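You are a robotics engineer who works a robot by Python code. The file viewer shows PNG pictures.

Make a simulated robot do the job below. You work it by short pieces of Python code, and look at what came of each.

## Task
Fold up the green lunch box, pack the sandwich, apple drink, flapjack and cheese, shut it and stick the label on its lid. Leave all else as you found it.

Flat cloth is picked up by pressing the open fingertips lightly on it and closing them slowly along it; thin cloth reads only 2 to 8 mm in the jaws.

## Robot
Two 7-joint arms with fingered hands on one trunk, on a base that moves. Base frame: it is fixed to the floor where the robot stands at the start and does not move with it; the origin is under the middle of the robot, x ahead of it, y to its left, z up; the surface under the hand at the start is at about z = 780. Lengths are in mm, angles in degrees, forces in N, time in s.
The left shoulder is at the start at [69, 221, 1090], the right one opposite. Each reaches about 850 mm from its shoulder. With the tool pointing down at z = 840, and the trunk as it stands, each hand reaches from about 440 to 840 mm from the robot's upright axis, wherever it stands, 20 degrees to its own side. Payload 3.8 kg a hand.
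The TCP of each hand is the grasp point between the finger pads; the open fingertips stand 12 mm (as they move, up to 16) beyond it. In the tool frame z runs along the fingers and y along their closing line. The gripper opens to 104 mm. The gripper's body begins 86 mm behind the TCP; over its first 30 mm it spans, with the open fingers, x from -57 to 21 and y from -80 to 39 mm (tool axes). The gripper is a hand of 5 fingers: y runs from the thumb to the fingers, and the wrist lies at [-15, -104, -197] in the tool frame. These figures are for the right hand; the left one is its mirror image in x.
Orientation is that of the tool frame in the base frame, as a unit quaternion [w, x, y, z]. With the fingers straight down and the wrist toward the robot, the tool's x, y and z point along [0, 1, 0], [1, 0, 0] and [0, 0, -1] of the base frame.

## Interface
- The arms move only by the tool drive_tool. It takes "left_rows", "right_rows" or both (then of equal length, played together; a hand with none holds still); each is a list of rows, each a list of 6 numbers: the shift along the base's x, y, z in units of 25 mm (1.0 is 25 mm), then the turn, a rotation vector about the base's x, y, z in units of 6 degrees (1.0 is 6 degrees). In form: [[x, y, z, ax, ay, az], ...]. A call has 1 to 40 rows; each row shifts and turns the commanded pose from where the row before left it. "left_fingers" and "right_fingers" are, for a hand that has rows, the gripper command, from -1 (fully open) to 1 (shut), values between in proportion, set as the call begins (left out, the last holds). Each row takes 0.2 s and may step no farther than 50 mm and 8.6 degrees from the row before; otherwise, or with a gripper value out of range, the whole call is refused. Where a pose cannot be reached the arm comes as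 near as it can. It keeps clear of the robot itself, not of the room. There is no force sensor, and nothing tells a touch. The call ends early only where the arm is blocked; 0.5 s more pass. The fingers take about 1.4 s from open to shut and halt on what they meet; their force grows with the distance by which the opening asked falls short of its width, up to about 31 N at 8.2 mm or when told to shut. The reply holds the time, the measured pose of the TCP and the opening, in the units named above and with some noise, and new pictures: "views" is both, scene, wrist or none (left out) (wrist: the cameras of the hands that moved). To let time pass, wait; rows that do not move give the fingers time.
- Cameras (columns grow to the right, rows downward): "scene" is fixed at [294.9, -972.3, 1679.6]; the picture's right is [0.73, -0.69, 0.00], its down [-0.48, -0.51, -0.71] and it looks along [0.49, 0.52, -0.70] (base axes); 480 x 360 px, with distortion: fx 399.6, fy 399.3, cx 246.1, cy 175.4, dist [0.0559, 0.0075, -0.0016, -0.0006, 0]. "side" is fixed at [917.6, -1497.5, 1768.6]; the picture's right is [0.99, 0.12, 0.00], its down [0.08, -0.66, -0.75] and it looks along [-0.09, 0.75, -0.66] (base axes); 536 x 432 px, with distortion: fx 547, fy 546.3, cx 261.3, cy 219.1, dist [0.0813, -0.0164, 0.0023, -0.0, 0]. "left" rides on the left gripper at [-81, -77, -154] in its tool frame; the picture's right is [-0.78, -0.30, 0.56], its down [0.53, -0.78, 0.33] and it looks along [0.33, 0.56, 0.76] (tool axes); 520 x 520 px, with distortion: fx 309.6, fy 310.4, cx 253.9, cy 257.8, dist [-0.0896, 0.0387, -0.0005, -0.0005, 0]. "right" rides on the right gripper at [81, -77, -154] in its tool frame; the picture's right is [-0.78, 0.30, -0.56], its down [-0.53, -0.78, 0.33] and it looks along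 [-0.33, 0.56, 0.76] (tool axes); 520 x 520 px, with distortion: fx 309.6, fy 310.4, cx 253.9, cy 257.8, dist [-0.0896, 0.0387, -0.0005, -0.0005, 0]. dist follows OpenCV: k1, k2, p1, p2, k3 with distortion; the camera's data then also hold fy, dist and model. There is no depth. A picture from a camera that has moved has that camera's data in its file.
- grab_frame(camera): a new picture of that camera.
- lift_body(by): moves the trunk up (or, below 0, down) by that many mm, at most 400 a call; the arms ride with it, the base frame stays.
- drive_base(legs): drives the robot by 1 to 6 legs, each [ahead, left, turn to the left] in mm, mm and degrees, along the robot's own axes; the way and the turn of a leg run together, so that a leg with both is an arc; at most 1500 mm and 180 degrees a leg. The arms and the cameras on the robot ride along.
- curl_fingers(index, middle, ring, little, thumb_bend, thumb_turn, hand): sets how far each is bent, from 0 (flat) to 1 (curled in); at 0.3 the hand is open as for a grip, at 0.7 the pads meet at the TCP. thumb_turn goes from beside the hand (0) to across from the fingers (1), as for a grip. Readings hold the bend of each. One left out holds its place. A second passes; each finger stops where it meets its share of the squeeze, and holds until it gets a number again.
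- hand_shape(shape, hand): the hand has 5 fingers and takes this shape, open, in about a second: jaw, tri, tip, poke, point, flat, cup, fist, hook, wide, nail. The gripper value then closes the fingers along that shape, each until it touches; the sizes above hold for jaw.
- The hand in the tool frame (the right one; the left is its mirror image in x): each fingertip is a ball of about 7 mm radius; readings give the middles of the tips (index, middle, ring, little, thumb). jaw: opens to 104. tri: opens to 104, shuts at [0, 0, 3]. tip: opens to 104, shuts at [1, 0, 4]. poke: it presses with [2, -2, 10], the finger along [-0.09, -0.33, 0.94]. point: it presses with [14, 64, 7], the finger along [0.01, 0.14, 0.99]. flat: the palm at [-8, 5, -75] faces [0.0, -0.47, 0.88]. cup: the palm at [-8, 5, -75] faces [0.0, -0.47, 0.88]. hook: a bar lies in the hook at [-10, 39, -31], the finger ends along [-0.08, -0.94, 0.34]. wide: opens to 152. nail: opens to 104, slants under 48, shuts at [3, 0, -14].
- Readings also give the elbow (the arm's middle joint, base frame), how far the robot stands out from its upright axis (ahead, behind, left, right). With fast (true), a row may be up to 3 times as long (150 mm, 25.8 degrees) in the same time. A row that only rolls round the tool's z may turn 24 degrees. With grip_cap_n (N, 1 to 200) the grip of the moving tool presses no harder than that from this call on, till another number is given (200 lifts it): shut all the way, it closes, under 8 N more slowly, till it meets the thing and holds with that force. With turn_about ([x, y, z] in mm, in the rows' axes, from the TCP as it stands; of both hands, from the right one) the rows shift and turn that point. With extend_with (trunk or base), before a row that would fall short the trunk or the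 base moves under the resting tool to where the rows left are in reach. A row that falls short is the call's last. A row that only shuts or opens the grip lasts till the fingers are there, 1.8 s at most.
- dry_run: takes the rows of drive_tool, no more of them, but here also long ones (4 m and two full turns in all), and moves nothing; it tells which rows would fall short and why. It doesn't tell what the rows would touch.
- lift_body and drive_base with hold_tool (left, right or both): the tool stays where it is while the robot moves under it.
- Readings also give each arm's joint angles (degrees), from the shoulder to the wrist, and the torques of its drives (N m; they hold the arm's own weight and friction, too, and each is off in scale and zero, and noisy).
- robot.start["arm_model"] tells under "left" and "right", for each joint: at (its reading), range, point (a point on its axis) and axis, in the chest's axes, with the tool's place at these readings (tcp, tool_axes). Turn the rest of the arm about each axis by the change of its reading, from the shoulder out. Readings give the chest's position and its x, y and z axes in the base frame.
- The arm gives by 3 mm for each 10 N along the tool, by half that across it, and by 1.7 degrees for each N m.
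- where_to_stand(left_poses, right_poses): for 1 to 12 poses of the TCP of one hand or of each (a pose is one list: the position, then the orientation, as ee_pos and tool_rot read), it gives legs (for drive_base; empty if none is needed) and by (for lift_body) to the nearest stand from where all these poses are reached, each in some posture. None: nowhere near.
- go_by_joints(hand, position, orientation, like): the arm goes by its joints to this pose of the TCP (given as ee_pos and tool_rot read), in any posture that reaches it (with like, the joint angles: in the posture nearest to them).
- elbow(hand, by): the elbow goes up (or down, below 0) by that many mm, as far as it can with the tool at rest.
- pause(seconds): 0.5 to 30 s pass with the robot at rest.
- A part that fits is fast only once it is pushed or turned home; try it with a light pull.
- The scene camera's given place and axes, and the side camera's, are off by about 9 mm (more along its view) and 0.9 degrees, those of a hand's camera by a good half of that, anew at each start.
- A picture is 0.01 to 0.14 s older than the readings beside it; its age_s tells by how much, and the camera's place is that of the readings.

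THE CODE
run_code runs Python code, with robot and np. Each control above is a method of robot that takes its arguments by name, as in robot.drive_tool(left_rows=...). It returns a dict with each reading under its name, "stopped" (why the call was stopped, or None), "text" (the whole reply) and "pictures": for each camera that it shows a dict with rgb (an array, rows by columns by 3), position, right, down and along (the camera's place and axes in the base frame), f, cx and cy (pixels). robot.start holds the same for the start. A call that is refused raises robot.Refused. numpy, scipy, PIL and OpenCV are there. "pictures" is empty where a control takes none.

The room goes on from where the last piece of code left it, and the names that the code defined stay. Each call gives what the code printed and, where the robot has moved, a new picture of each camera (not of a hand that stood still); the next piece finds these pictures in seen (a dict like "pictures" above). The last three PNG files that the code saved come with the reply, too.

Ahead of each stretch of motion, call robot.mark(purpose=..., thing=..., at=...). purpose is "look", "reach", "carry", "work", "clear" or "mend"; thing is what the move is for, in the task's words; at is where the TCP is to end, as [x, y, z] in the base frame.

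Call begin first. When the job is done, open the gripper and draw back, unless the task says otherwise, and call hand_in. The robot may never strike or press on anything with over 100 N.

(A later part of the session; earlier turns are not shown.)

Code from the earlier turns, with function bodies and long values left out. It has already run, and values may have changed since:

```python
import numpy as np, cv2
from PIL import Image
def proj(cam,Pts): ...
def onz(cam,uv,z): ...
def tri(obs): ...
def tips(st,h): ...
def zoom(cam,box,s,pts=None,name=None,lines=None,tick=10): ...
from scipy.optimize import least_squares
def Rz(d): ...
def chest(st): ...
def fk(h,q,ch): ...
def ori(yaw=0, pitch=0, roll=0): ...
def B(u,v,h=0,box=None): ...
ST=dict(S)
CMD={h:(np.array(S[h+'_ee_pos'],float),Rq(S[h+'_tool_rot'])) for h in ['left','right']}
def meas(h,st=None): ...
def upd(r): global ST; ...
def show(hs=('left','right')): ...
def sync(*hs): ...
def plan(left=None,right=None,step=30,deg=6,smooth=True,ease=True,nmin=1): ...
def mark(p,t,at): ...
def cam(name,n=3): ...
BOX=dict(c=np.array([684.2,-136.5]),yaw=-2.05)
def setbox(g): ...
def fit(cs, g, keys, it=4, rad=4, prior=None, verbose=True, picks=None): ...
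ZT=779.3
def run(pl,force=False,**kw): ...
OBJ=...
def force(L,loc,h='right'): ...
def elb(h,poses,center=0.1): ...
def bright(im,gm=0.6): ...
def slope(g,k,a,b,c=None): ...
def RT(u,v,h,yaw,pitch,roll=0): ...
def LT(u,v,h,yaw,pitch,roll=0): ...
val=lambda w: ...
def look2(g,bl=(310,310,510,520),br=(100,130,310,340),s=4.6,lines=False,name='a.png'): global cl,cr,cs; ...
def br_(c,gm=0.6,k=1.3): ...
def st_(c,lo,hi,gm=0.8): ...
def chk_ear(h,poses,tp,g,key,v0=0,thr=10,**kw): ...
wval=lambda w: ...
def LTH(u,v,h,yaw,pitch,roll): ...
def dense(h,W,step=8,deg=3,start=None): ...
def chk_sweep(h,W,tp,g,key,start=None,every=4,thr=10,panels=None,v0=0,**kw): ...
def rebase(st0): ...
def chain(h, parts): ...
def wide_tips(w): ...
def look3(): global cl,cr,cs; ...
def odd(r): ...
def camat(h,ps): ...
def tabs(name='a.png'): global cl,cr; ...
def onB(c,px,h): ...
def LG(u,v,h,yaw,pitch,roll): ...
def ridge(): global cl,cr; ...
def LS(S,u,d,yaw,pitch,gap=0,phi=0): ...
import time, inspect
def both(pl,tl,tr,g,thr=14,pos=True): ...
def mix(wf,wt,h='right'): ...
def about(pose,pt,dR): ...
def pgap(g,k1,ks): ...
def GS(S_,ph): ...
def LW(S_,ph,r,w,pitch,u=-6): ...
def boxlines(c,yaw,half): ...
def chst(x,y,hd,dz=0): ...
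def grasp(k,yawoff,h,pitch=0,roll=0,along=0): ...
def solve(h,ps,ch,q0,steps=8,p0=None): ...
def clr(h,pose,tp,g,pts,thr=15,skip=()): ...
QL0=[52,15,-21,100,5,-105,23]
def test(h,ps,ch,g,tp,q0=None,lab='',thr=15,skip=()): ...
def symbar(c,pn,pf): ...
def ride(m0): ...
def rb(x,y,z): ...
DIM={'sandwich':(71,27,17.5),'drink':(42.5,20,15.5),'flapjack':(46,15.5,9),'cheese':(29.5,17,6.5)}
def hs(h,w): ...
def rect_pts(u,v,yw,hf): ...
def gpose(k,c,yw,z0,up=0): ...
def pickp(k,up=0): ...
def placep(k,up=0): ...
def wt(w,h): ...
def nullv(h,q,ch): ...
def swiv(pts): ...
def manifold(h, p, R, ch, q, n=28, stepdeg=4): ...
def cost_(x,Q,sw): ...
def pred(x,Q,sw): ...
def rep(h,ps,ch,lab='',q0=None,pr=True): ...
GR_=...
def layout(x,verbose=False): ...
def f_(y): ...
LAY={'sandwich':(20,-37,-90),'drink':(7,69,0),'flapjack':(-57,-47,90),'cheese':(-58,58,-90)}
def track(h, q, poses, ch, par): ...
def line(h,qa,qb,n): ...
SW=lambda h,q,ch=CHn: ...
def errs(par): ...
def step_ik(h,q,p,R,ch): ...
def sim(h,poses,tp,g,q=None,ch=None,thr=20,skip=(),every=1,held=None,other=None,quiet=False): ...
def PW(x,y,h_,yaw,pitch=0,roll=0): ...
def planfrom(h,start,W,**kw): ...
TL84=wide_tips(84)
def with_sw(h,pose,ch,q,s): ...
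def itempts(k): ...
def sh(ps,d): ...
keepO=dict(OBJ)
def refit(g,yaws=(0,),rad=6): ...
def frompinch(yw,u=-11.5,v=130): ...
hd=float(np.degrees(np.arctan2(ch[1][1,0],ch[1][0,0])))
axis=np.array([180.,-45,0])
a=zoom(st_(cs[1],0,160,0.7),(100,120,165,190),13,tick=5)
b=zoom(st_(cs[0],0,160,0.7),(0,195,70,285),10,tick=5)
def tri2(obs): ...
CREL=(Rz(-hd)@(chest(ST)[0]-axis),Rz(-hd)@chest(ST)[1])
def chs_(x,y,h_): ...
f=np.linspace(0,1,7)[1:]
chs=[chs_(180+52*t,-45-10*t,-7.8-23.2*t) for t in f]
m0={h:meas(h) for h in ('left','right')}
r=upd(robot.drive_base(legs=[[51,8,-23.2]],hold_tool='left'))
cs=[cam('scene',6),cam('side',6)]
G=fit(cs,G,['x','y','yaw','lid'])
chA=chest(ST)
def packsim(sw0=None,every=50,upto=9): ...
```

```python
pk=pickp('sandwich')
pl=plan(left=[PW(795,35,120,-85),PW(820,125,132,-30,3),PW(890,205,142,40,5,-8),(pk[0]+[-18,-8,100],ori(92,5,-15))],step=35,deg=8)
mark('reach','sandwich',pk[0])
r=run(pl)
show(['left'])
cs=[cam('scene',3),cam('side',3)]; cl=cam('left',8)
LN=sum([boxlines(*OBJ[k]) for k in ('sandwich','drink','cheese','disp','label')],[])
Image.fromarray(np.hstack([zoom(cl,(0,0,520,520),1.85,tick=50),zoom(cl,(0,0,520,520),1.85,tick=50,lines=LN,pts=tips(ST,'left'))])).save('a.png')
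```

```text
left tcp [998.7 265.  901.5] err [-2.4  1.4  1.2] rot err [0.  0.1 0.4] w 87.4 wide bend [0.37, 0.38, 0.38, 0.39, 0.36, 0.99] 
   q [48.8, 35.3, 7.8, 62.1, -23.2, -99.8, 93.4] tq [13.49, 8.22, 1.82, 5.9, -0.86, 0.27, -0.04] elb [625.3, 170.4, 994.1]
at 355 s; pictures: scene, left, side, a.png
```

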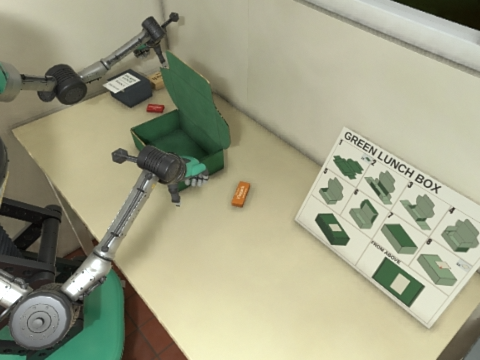

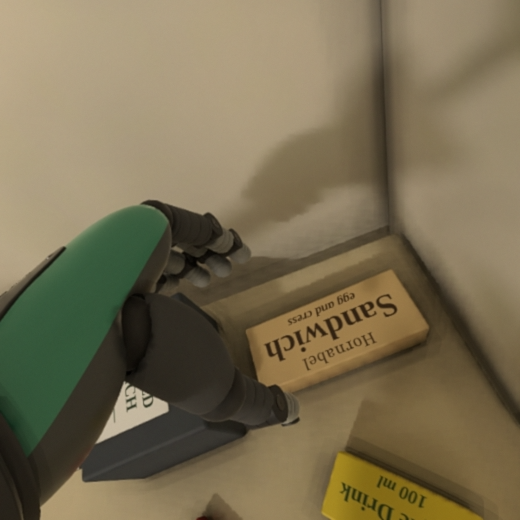

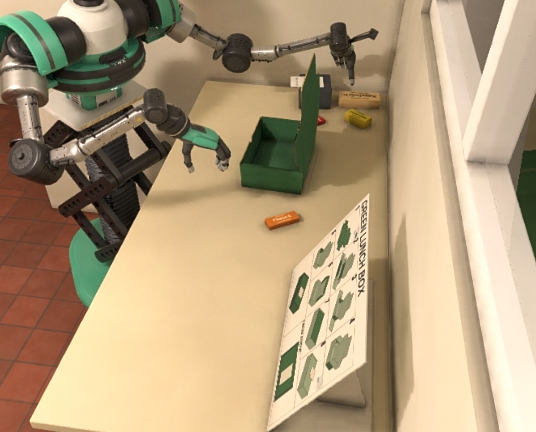

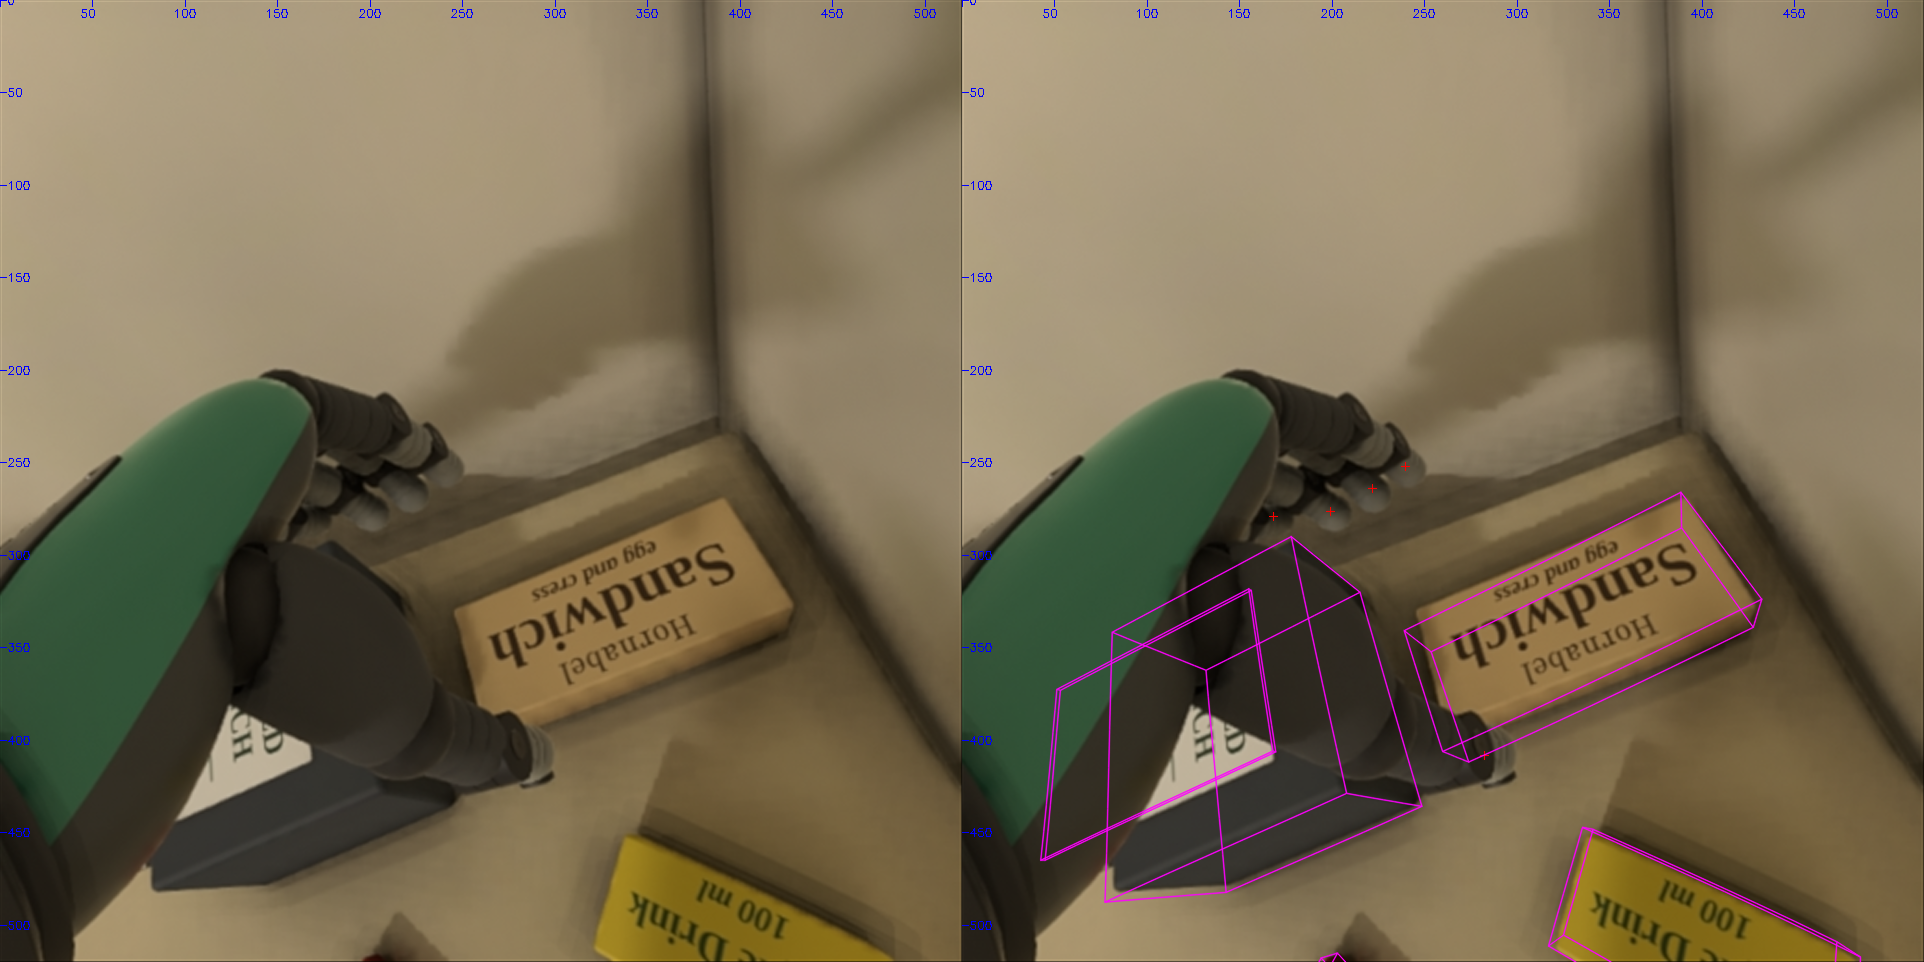

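```python
a=zoom(st_(cl,20,170,1),(235,255,445,415),6,tick=10); s_=cam('side',20); b=zoom(s_,(330,84,390,132),12,tick=5)
Image.fromarray(a).save('a.png'); Image.fromarray(b).save('b.png')
for z in (32,35):
    P=np.array([onz(cl,np.array(p)-[1,2.5],ZT+z) for p in ((245.5,328.5),(392,269),(429.5,325))]); print(z,np.round(P,1).tolist(),'L',np.linalg.norm(P[1]-P[0]).round(1),'W',np.linalg.norm(P[2]-P[1]).round(1),'yaw',np.degrees(np.arctan2(*(P[1]-P[0])[1::-1])).round(1),'centre',np.round((P[0]+P[2])/2,1))
```

```text
Traceback (most recent call last):
  File "code241", line 4, in <module>
    P=np.array([onz(cl,np.array(p)-[1,2.5],ZT+z) for p in ((245.5,328.5),(392,269),(429.5,325))]); print(z,np.round(P,1).tolist(),'L',np.linalg.norm(P[1]-P[0]).round(1),'W',np.linalg.norm(P[2]-P[1]).round(1),'yaw',np.degrees(np.arctan2(*(P[1]-P[0])[1::-1])).round(1),'centre',np.round((P[0]+P[2])/2,1))
                                                                                                                                                                                                                                 ~~~~~~~~~~^^^^^^^^^^^^^^^^^^^^^
TypeError: arctan2() takes from 2 to 3 positional arguments but 1 were given
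at 355 s; pictures: a.png, b.png
```

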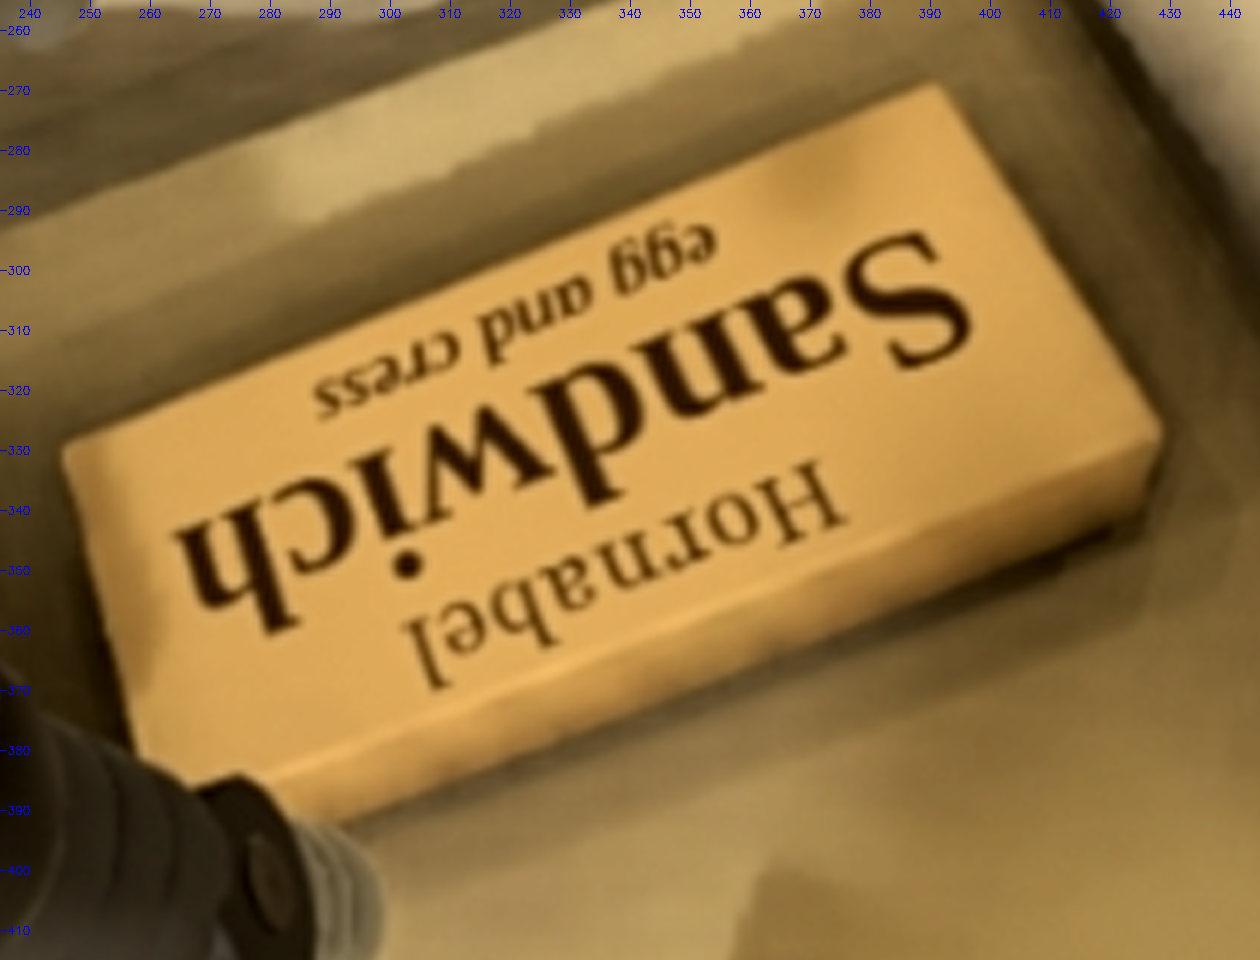

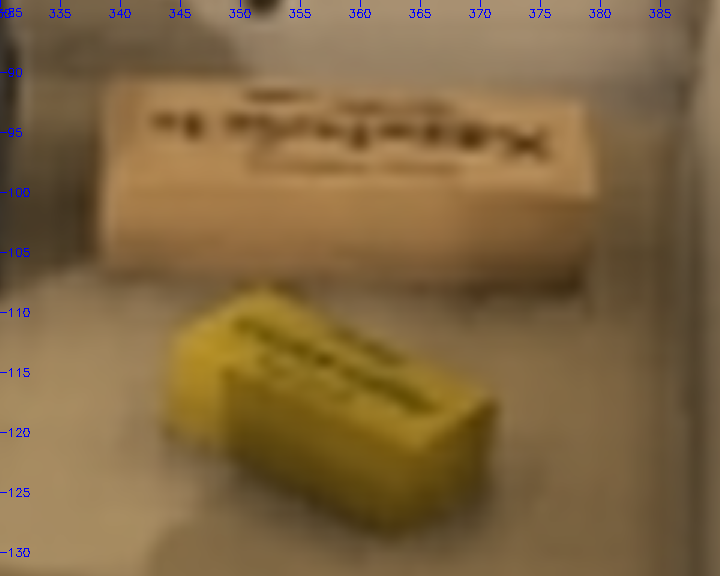

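```python
def fitbox(obs,x0,prior=(1e3,1e3,1e3,1e3,1e3,1e3),z0=None):
    # x: cx,cy,yaw,L,W,H ; obs: (cam,(sx,sy,top),(px,py),weight)
    z0=ZT if z0 is None else z0
    def f(x):
        r=[]
        for c,s,px,w in obs:
            p=np.array([x[0],x[1],z0])+Rz(x[2])@[s[0]*x[3]/2,s[1]*x[4]/2,s[2]*x[5]]; r+=list(w*(proj(c,np.array([p]))[0]-px))
        return np.r_[r,(x-x0)/np.array(prior)]
    s=least_squares(f,np.array(x0,float)); print('fit',np.round(s.x,1),'res',np.round(s.fun[:-6],1)); return s.x
o=np.array([1,2.5])
xs=fitbox([(cl,(-1,1,1),np.array((244.7,329))-o,1),(cl,(1,1,1),np.array((391.5,268.2))-o,1),(cl,(1,-1,1),np.array((429.5,326.5))-o,1),(cl,(1,-1,0),np.array((424.5,341))-o,0.6)],[1034,273,5.5,142,54,34],prior=(50,50,50,50,50,2))
xs2=fitbox([(s_,(-1,1,1),(339,90.5),1),(s_,(1,1,1),(378.7,92),1),(s_,(1,-1,1),(380,100.2),1),(s_,(-1,-1,1),(338.2,99.3),1),(s_,(1,-1,0),(378.7,108.3),1),(s_,(-1,-1,0),(338.2,107),1)],[1034,273,5.5,142,54,34])
```

```text
fit [1036.3  279.6    1.   139.    57.    34.1] res [ 0.1  0.1  0.2 -0.3 -0.4  0.2  0.4 -0. ]
fit [1035.2  282.6    2.9  141.3   60.7   30.9] res [-0.5  0.  -0.  -0.   0.   0.3  0.7 -0.3 -0.   0.1 -0.2 -0.2]
at 355 s; pictures: none, as the robot has not moved
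```

```python
DIM['sandwich']=(70,28.5,16.5); OBJ['sandwich']=((1036,279.8,ZT+16.5),1.5,DIM['sandwich']); keepO=dict(OBJ)
GR_['sandwich'].update(al=-14,hh=20.5,w=68); sync('left')
pk=pickp('sandwich')
pl=chain('left',[([pickp('sandwich',50),pickp('sandwich',18)],dict(step=22,ease=False)),([pk],dict(step=9,ease=False))])
sim('left',pl['left'],np.array(ST['left_fingertips']),G,thr=16)
r=run(pl); show(['left']); print(np.round(tips(ST,'left')-[0,0,ZT]).tolist())
cl=cam('left',3); a=cl['rgb'].copy()
r=run({'left':[pk]},left_fingers=1,grip_cap_n=14)
show(['left']); print(np.round(tips(ST,'left')-[0,0,ZT]).tolist()); print('F',force(ST,[0,0,3],'left')[0])
cl=cam('left',3); Image.fromarray(cv2.resize(np.hstack([a,cl['rgb']]),None,fx=1.7,fy=1.7)).save('a.png')
```

```text
0 [1010, 272, 886] m19(j6) d575 sw20 elb [629, 168, 1000] 
1 [1018, 277, 870] m23(j6) d585 sw20 elb [633, 166, 1005] 
2 [1022, 279, 854] m26(j6) d592 sw19 elb [634, 163, 1006] 
3 [1022, 279, 836] m28(j6) d596 sw20 elb [633, 162, 1004] 
4 [1022, 279, 818] m31(j6) d600 sw20 elb [633, 159, 1003] sandwich/ring8:13
5 [1022, 279, 809] m32(j6) d603 sw20 elb [633, 158, 1004] table/th8:14 sandwich/ring8:13
6 [1022, 279, 800] m33(j6) d605 sw20 elb [634, 156, 1004] table/th8:5 sandwich/lit7:12 disp/palm:16
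left tcp [1024.7  279.6  796.6] err [ 2.7  0.2 -3.2] rot err [-0.1  0.2 -0.3] w 87.4 wide bend [0.37, 0.38, 0.38, 0.39, 0.36, 0.99] 
   q [54.5, 33.4, 5.3, 36.2, -25.3, -80.1, 102.2] tq [14.51, 8.52, 0.53, 6.62, -0.87, 0.04, 0.0] elb [639.1, 151.8, 1010.6]
[[1029.0, 328.0, 19.0], [1014.0, 329.0, 15.0], [996.0, 328.0, 14.0], [978.0, 327.0, 27.0], [1026.0, 229.0, 10.0]]
left tcp [1024.5  280.1  797. ] err [ 2.5  0.7 -2.8] rot err [ 0.   0.2 -0.3] w 61.5 wide bend [0.54, 0.5, 0.53, 0.3, 0.41, 0.99] 
   q [54.4, 33.4, 5.3, 36.3, -25.2, -80.1, 102.2] tq [15.25, 7.17, 0.57, 6.51, -0.72, 0.11, 0.0] elb [639.1, 151.8, 1010.6]
[[1030.0, 309.0, 17.0], [1013.0, 312.0, 13.0], [997.0, 310.0, 12.0], [976.0, 335.0, 30.0], [1028.0, 237.0, 10.0]]
F [-0.1 -0.8  0.5]
at 359 s; pictures: scene, left, side, a.png
```

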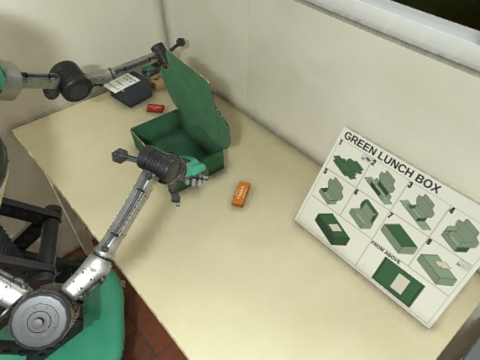

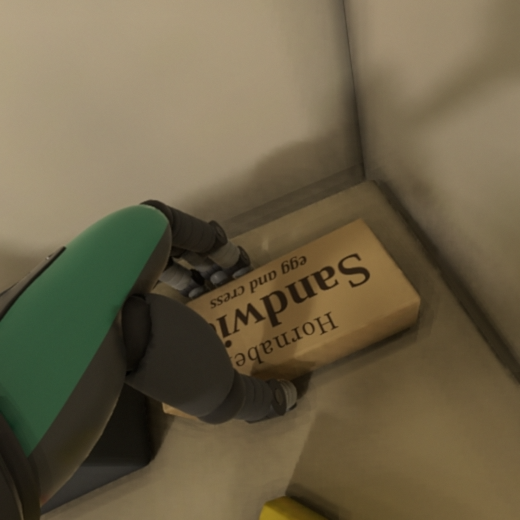

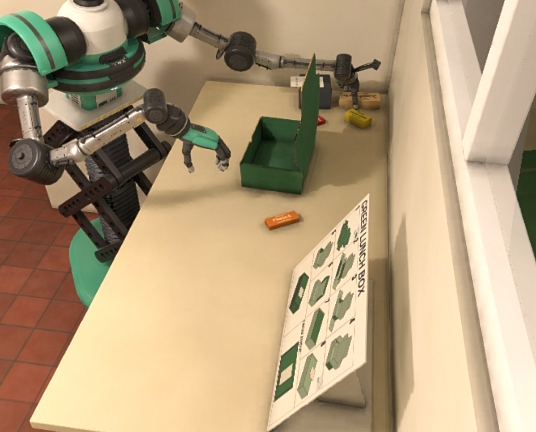

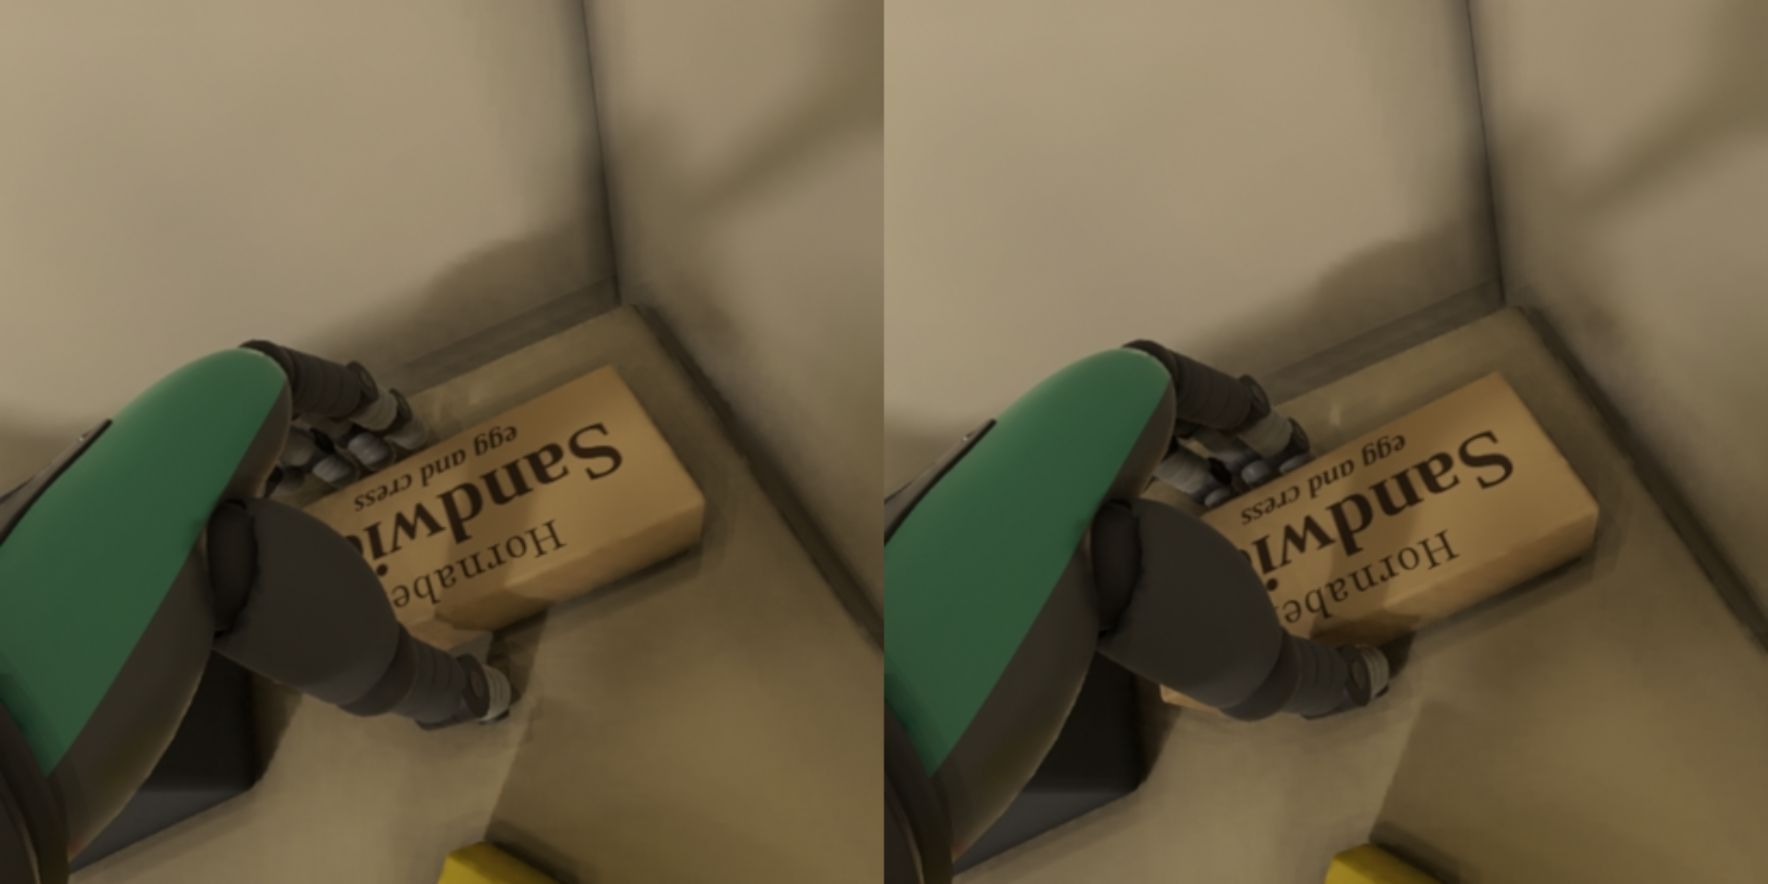

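```python
r=upd(robot.curl_fingers(little=0.46,hand='left')); print(ST['left_bend'],ST['left_fingertips'])
pm,Rm=meas('left'); cl=cam('left',8); c_grip=cl
a=zoom(st_(cl,20,190,1),(150,200,440,430),4,tick=10); Image.fromarray(a).save('b.png')
mark('carry','sandwich',placep('sandwich')[0])
p_,R_=CMD['left']
r=run(plan(left=[(p_+[0,0,30],R_),(p_+[-4,-2,62],R_)],step=16))
show(['left']); print('F',force(ST,[0,0,3],'left')[0]); cl=cam('left',4)
Image.fromarray(cv2.resize(np.hstack([c_grip['rgb'],cl['rgb']]),None,fx=1.7,fy=1.7)).save('a.png')
```

```text
[0.54, 0.53, 0.54, 0.46, 0.44, 0.99] [[-6.1, 28.0, 4.4], [10.4, 30.4, 3.0], [27.5, 27.7, 0.7], [42.6, 41.3, -11.8], [-0.6, -42.2, 2.4]]
left tcp [1019.8  279.7  861.8] err [1.8 2.3 0. ] rot err [ 0.   0.2 -0.3] w 54.9 fingers bend [0.54, 0.53, 0.54, 0.46, 0.44, 1.0] 
   q [52.1, 35.0, 7.2, 49.9, -24.0, -90.3, 95.7] tq [14.78, 8.38, 1.08, 6.66, -0.97, 0.34, 0.04] elb [633.8, 165.9, 1003.1]
F [0.7 0.4 0.7]
at 361 s; pictures: scene, left, side, b.png, a.png
```

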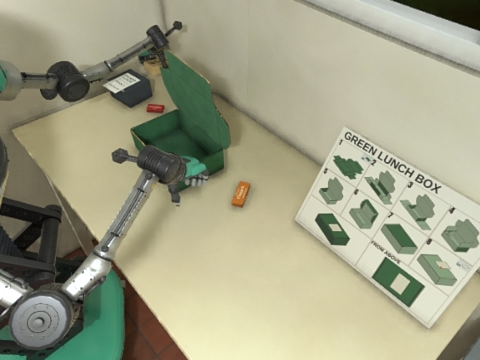

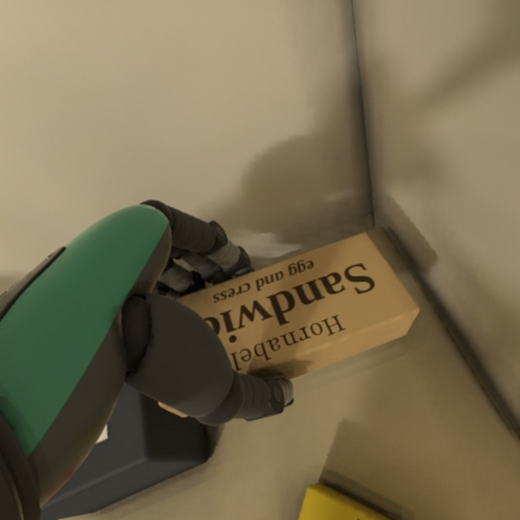

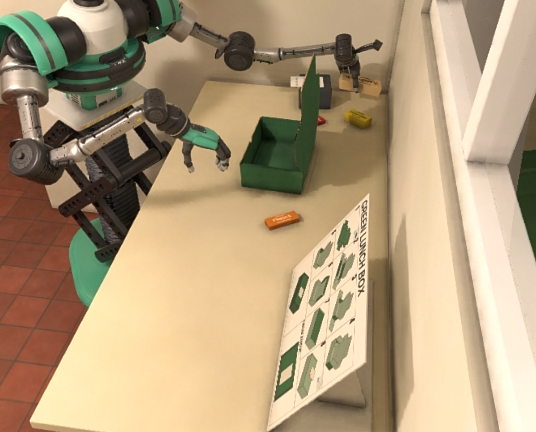

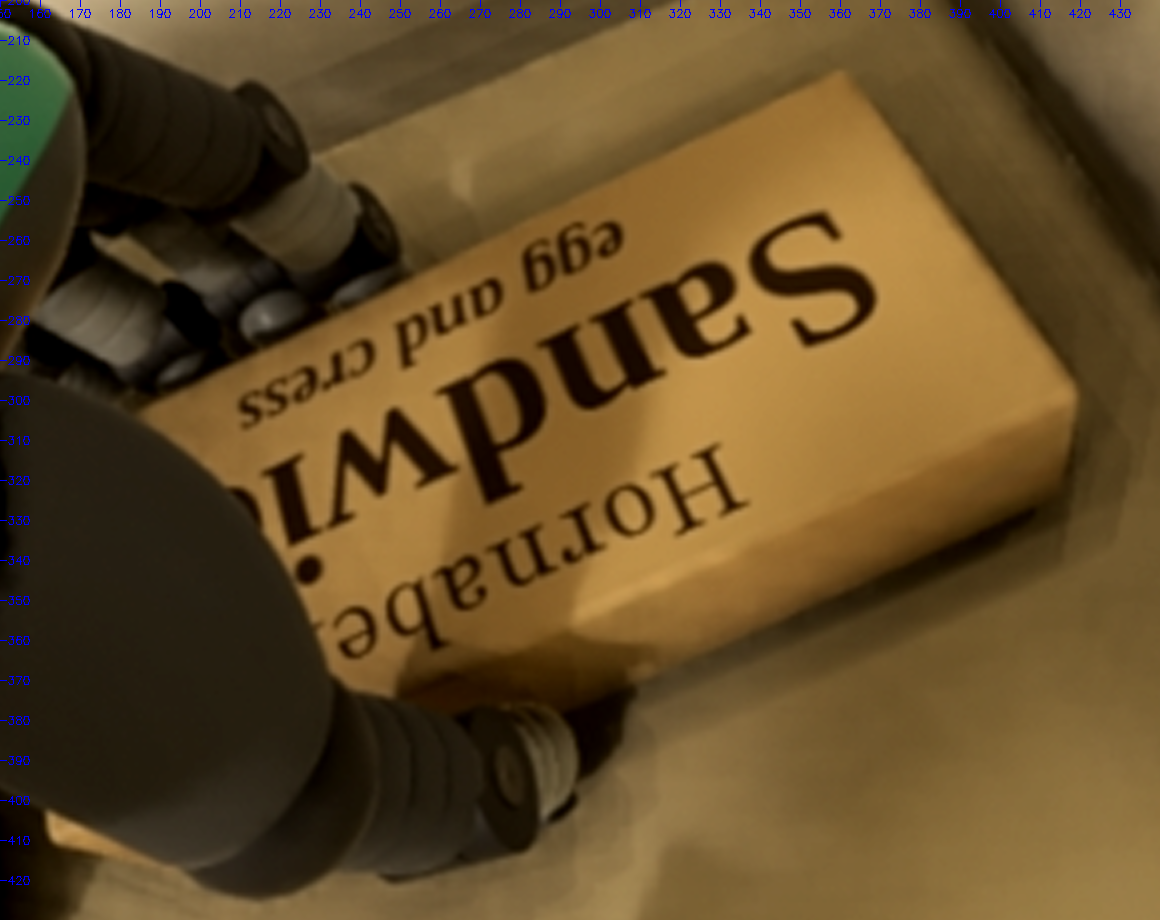

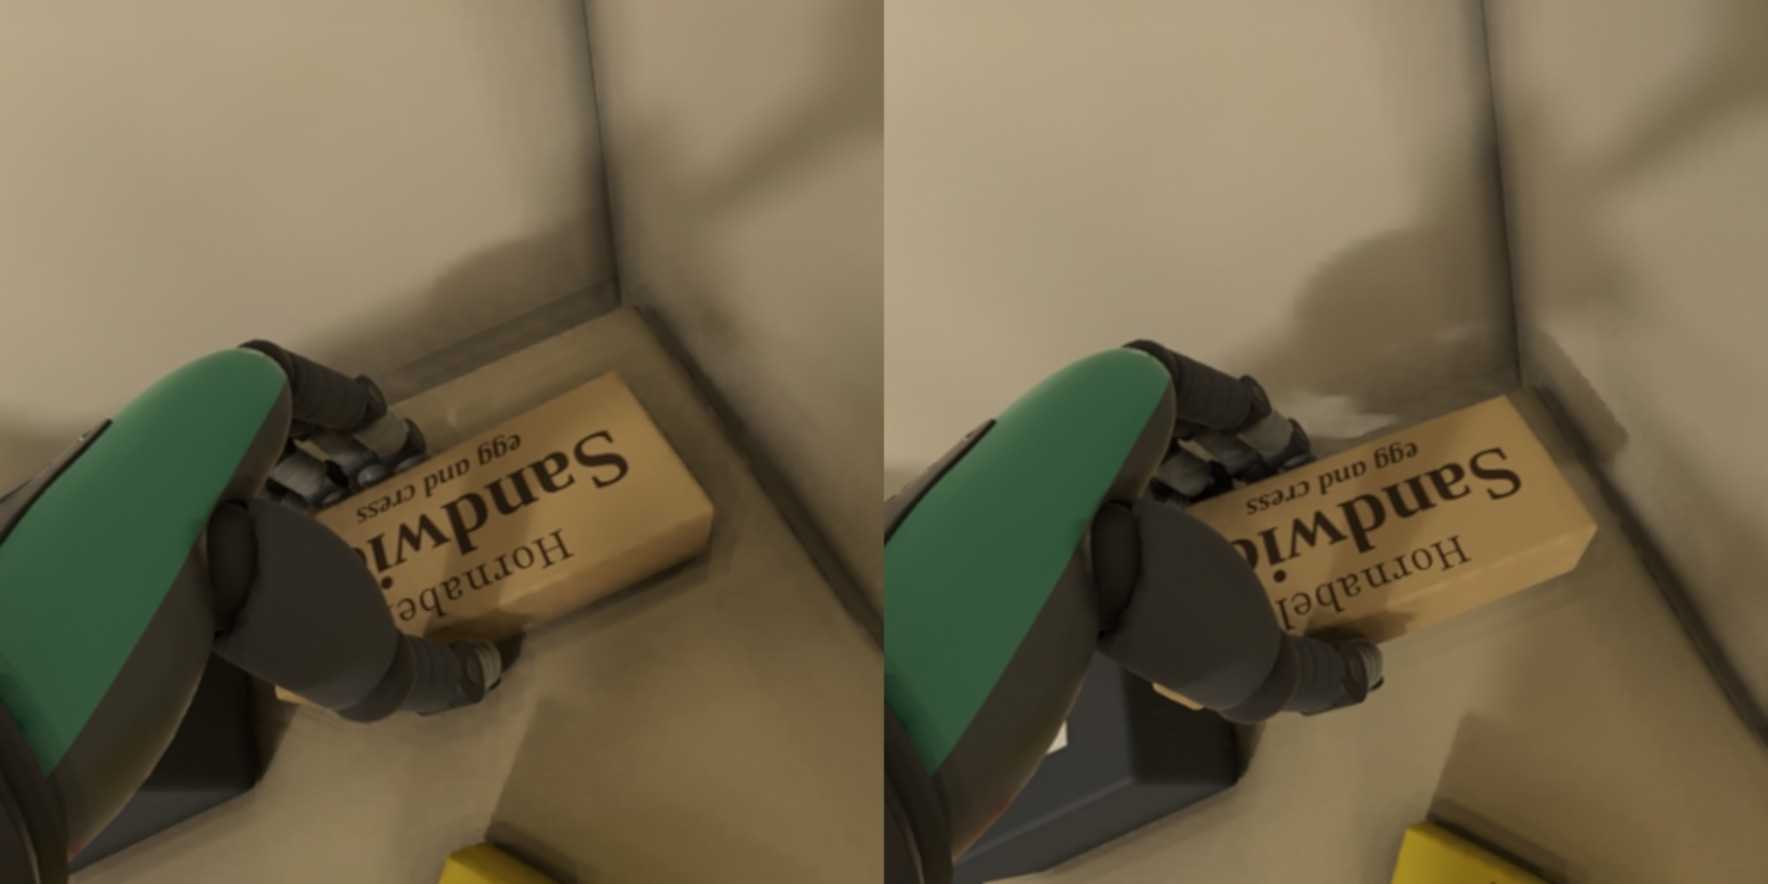

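```python
c1=cam('left',2); c2=cam('left',10); s_=cam('side',10); t_=cam('scene',10)
print('change',np.abs(cl['rgb'].astype(float)-c2['rgb'])[220:400,250:430].mean(),np.abs(c1['rgb'].astype(float)-c2['rgb'])[220:400,250:430].mean())
a=zoom(st_(c2,20,190,1),(150,200,440,430),4,tick=10); b=zoom(s_,(330,55,390,110),920/55,tick=5); Image.fromarray(np.hstack([a[:919],b[:919]])).save('a.png')
r=robot.dry_run(left_rows=[[0,0,0,0,0,0]]); print(r['text'])
```

```text
change 1.2198045267489712 1.5846810699588478
every row is in reach
left fingertips at the last pose, as now bent (base frame): [[1026.0, 305.0, 861.0], [1009.0, 307.0, 858.0], [992.0, 304.0, 855.0], [974.0, 316.0, 865.0], [1022.0, 235.0, 855.0]]
at 361 s; pictures: scene, side
```

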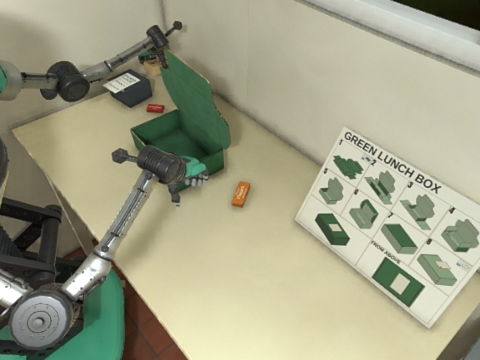

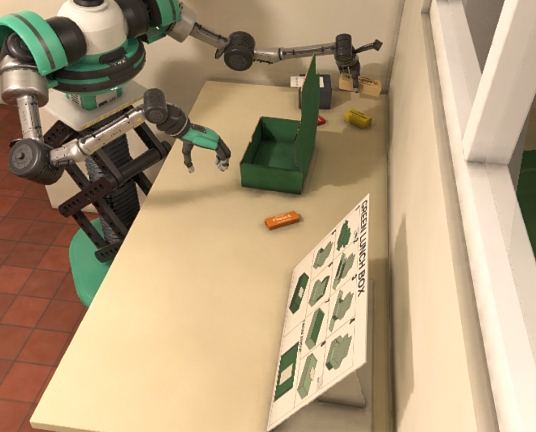

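```python
a=zoom(st_(c2,20,190,1),(150,200,440,430),4,tick=10); b=zoom(s_,(330,55,390,110),920/55,tick=5); Image.fromarray(np.hstack([a[:919],b[:919]])).save('c.png')
```

```text
at 361 s; pictures: none, as the robot has not moved
```

```python
import os
print(a.shape,b.shape,os.getcwd(),[f for f in os.listdir('.') if f.endswith('png')][:30])
Image.fromarray(a).save('hand1.png'); Image.fromarray(b).save('side1.png')
```

```text
(920, 1160, 3) (920, 1003, 3) /workdir/runs/start0 ['a.png', 'c.png', 'c1.png', 'b.png']
at 361 s; pictures: hand1.png, side1.png
```

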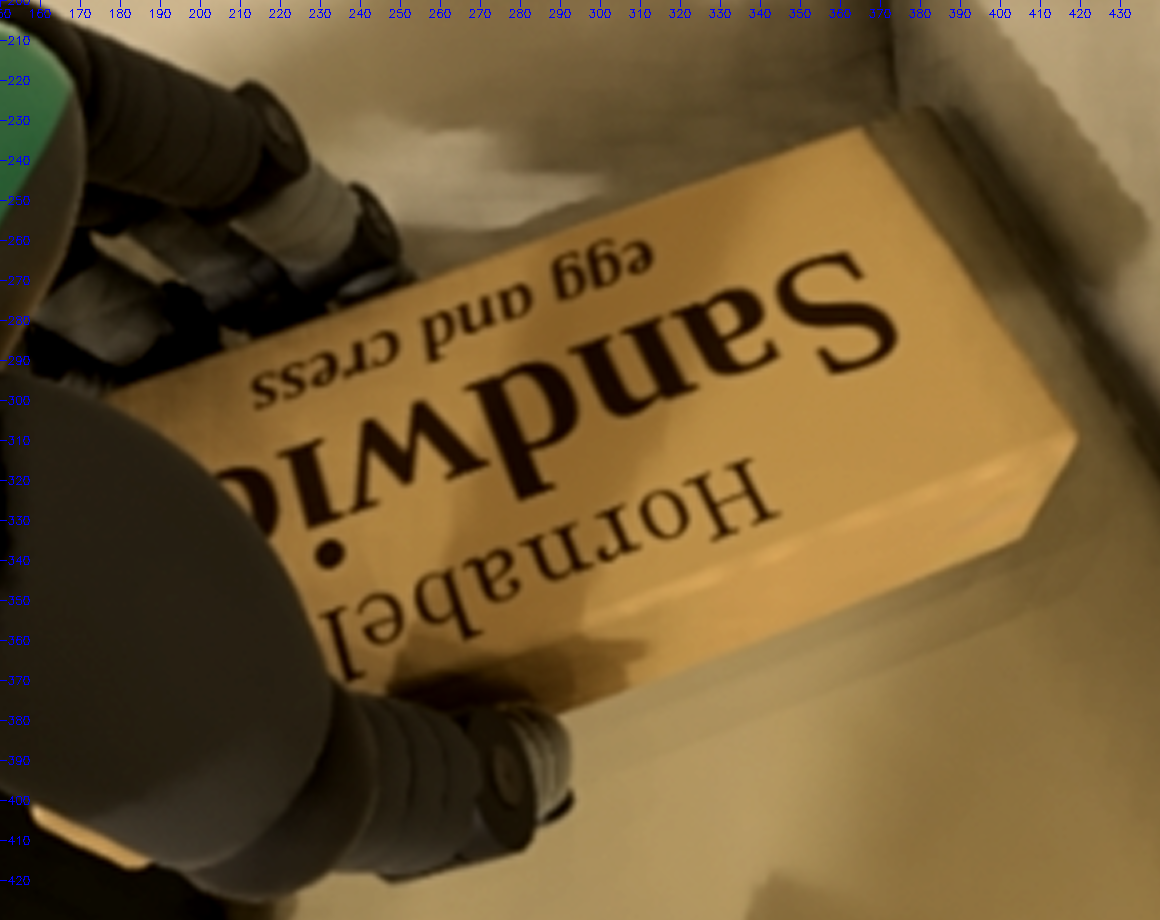

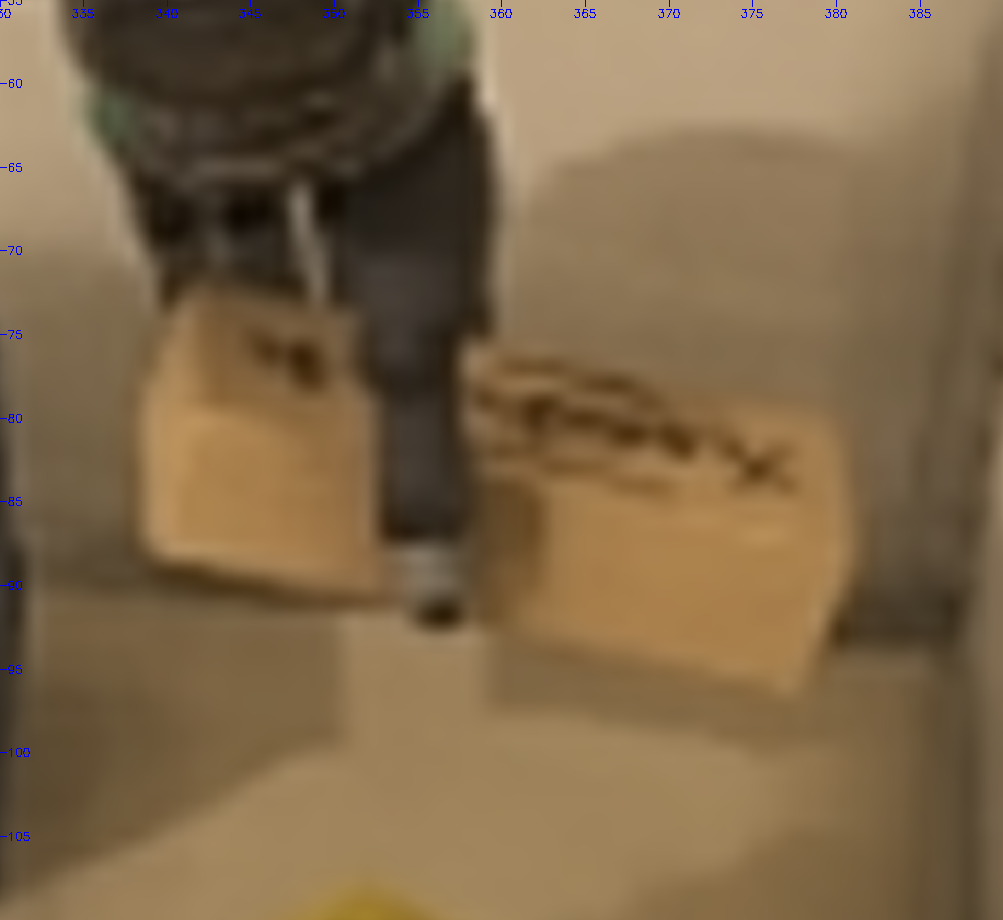

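```python
import inspect
show()
cl=cam('left',3); cs=[cam('scene',3),cam('side',3)]
Image.fromarray(cv2.resize(cl['rgb'],None,fx=2,fy=2,interpolation=cv2.INTER_CUBIC)).save('l.png')
Image.fromarray(cv2.resize(cs[0]['rgb'],None,fx=2.5,fy=2.5,interpolation=cv2.INTER_CUBIC)).save('s0.png')
Image.fromarray(cv2.resize(cs[1]['rgb'],None,fx=2.5,fy=2.5,interpolation=cv2.INTER_CUBIC)).save('s1.png')
```

```text
left tcp [1019.8  279.7  861.8] err [1.8 2.3 0. ] rot err [ 0.   0.2 -0.3] w 54.9 fingers bend [0.54, 0.53, 0.54, 0.46, 0.44, 1.0] 
   q [52.1, 35.0, 7.2, 49.9, -24.0, -90.3, 95.7] tq [14.78, 8.38, 1.08, 6.66, -0.97, 0.34, 0.04] elb [633.8, 165.9, 1003.1]
right tcp [ 633.3 -395.5  955.4] err [ 2.2  1.4 -0.5] rot err [-0.  -0.2 -0.4] w 55.6 jaw bend [0.49, 0.48, 0.49, 0.48, 0.49, 1.0] 
   q [55.6, 35.0, -35.8, 103.6, 68.1, -83.6, -13.2] tq [14.85, 1.3, 7.15, 3.43, 0.16, 0.81, 0.03] elb [257.4, -505.1, 1002.2]
at 361 s; pictures: l.png, s0.png, s1.png
```

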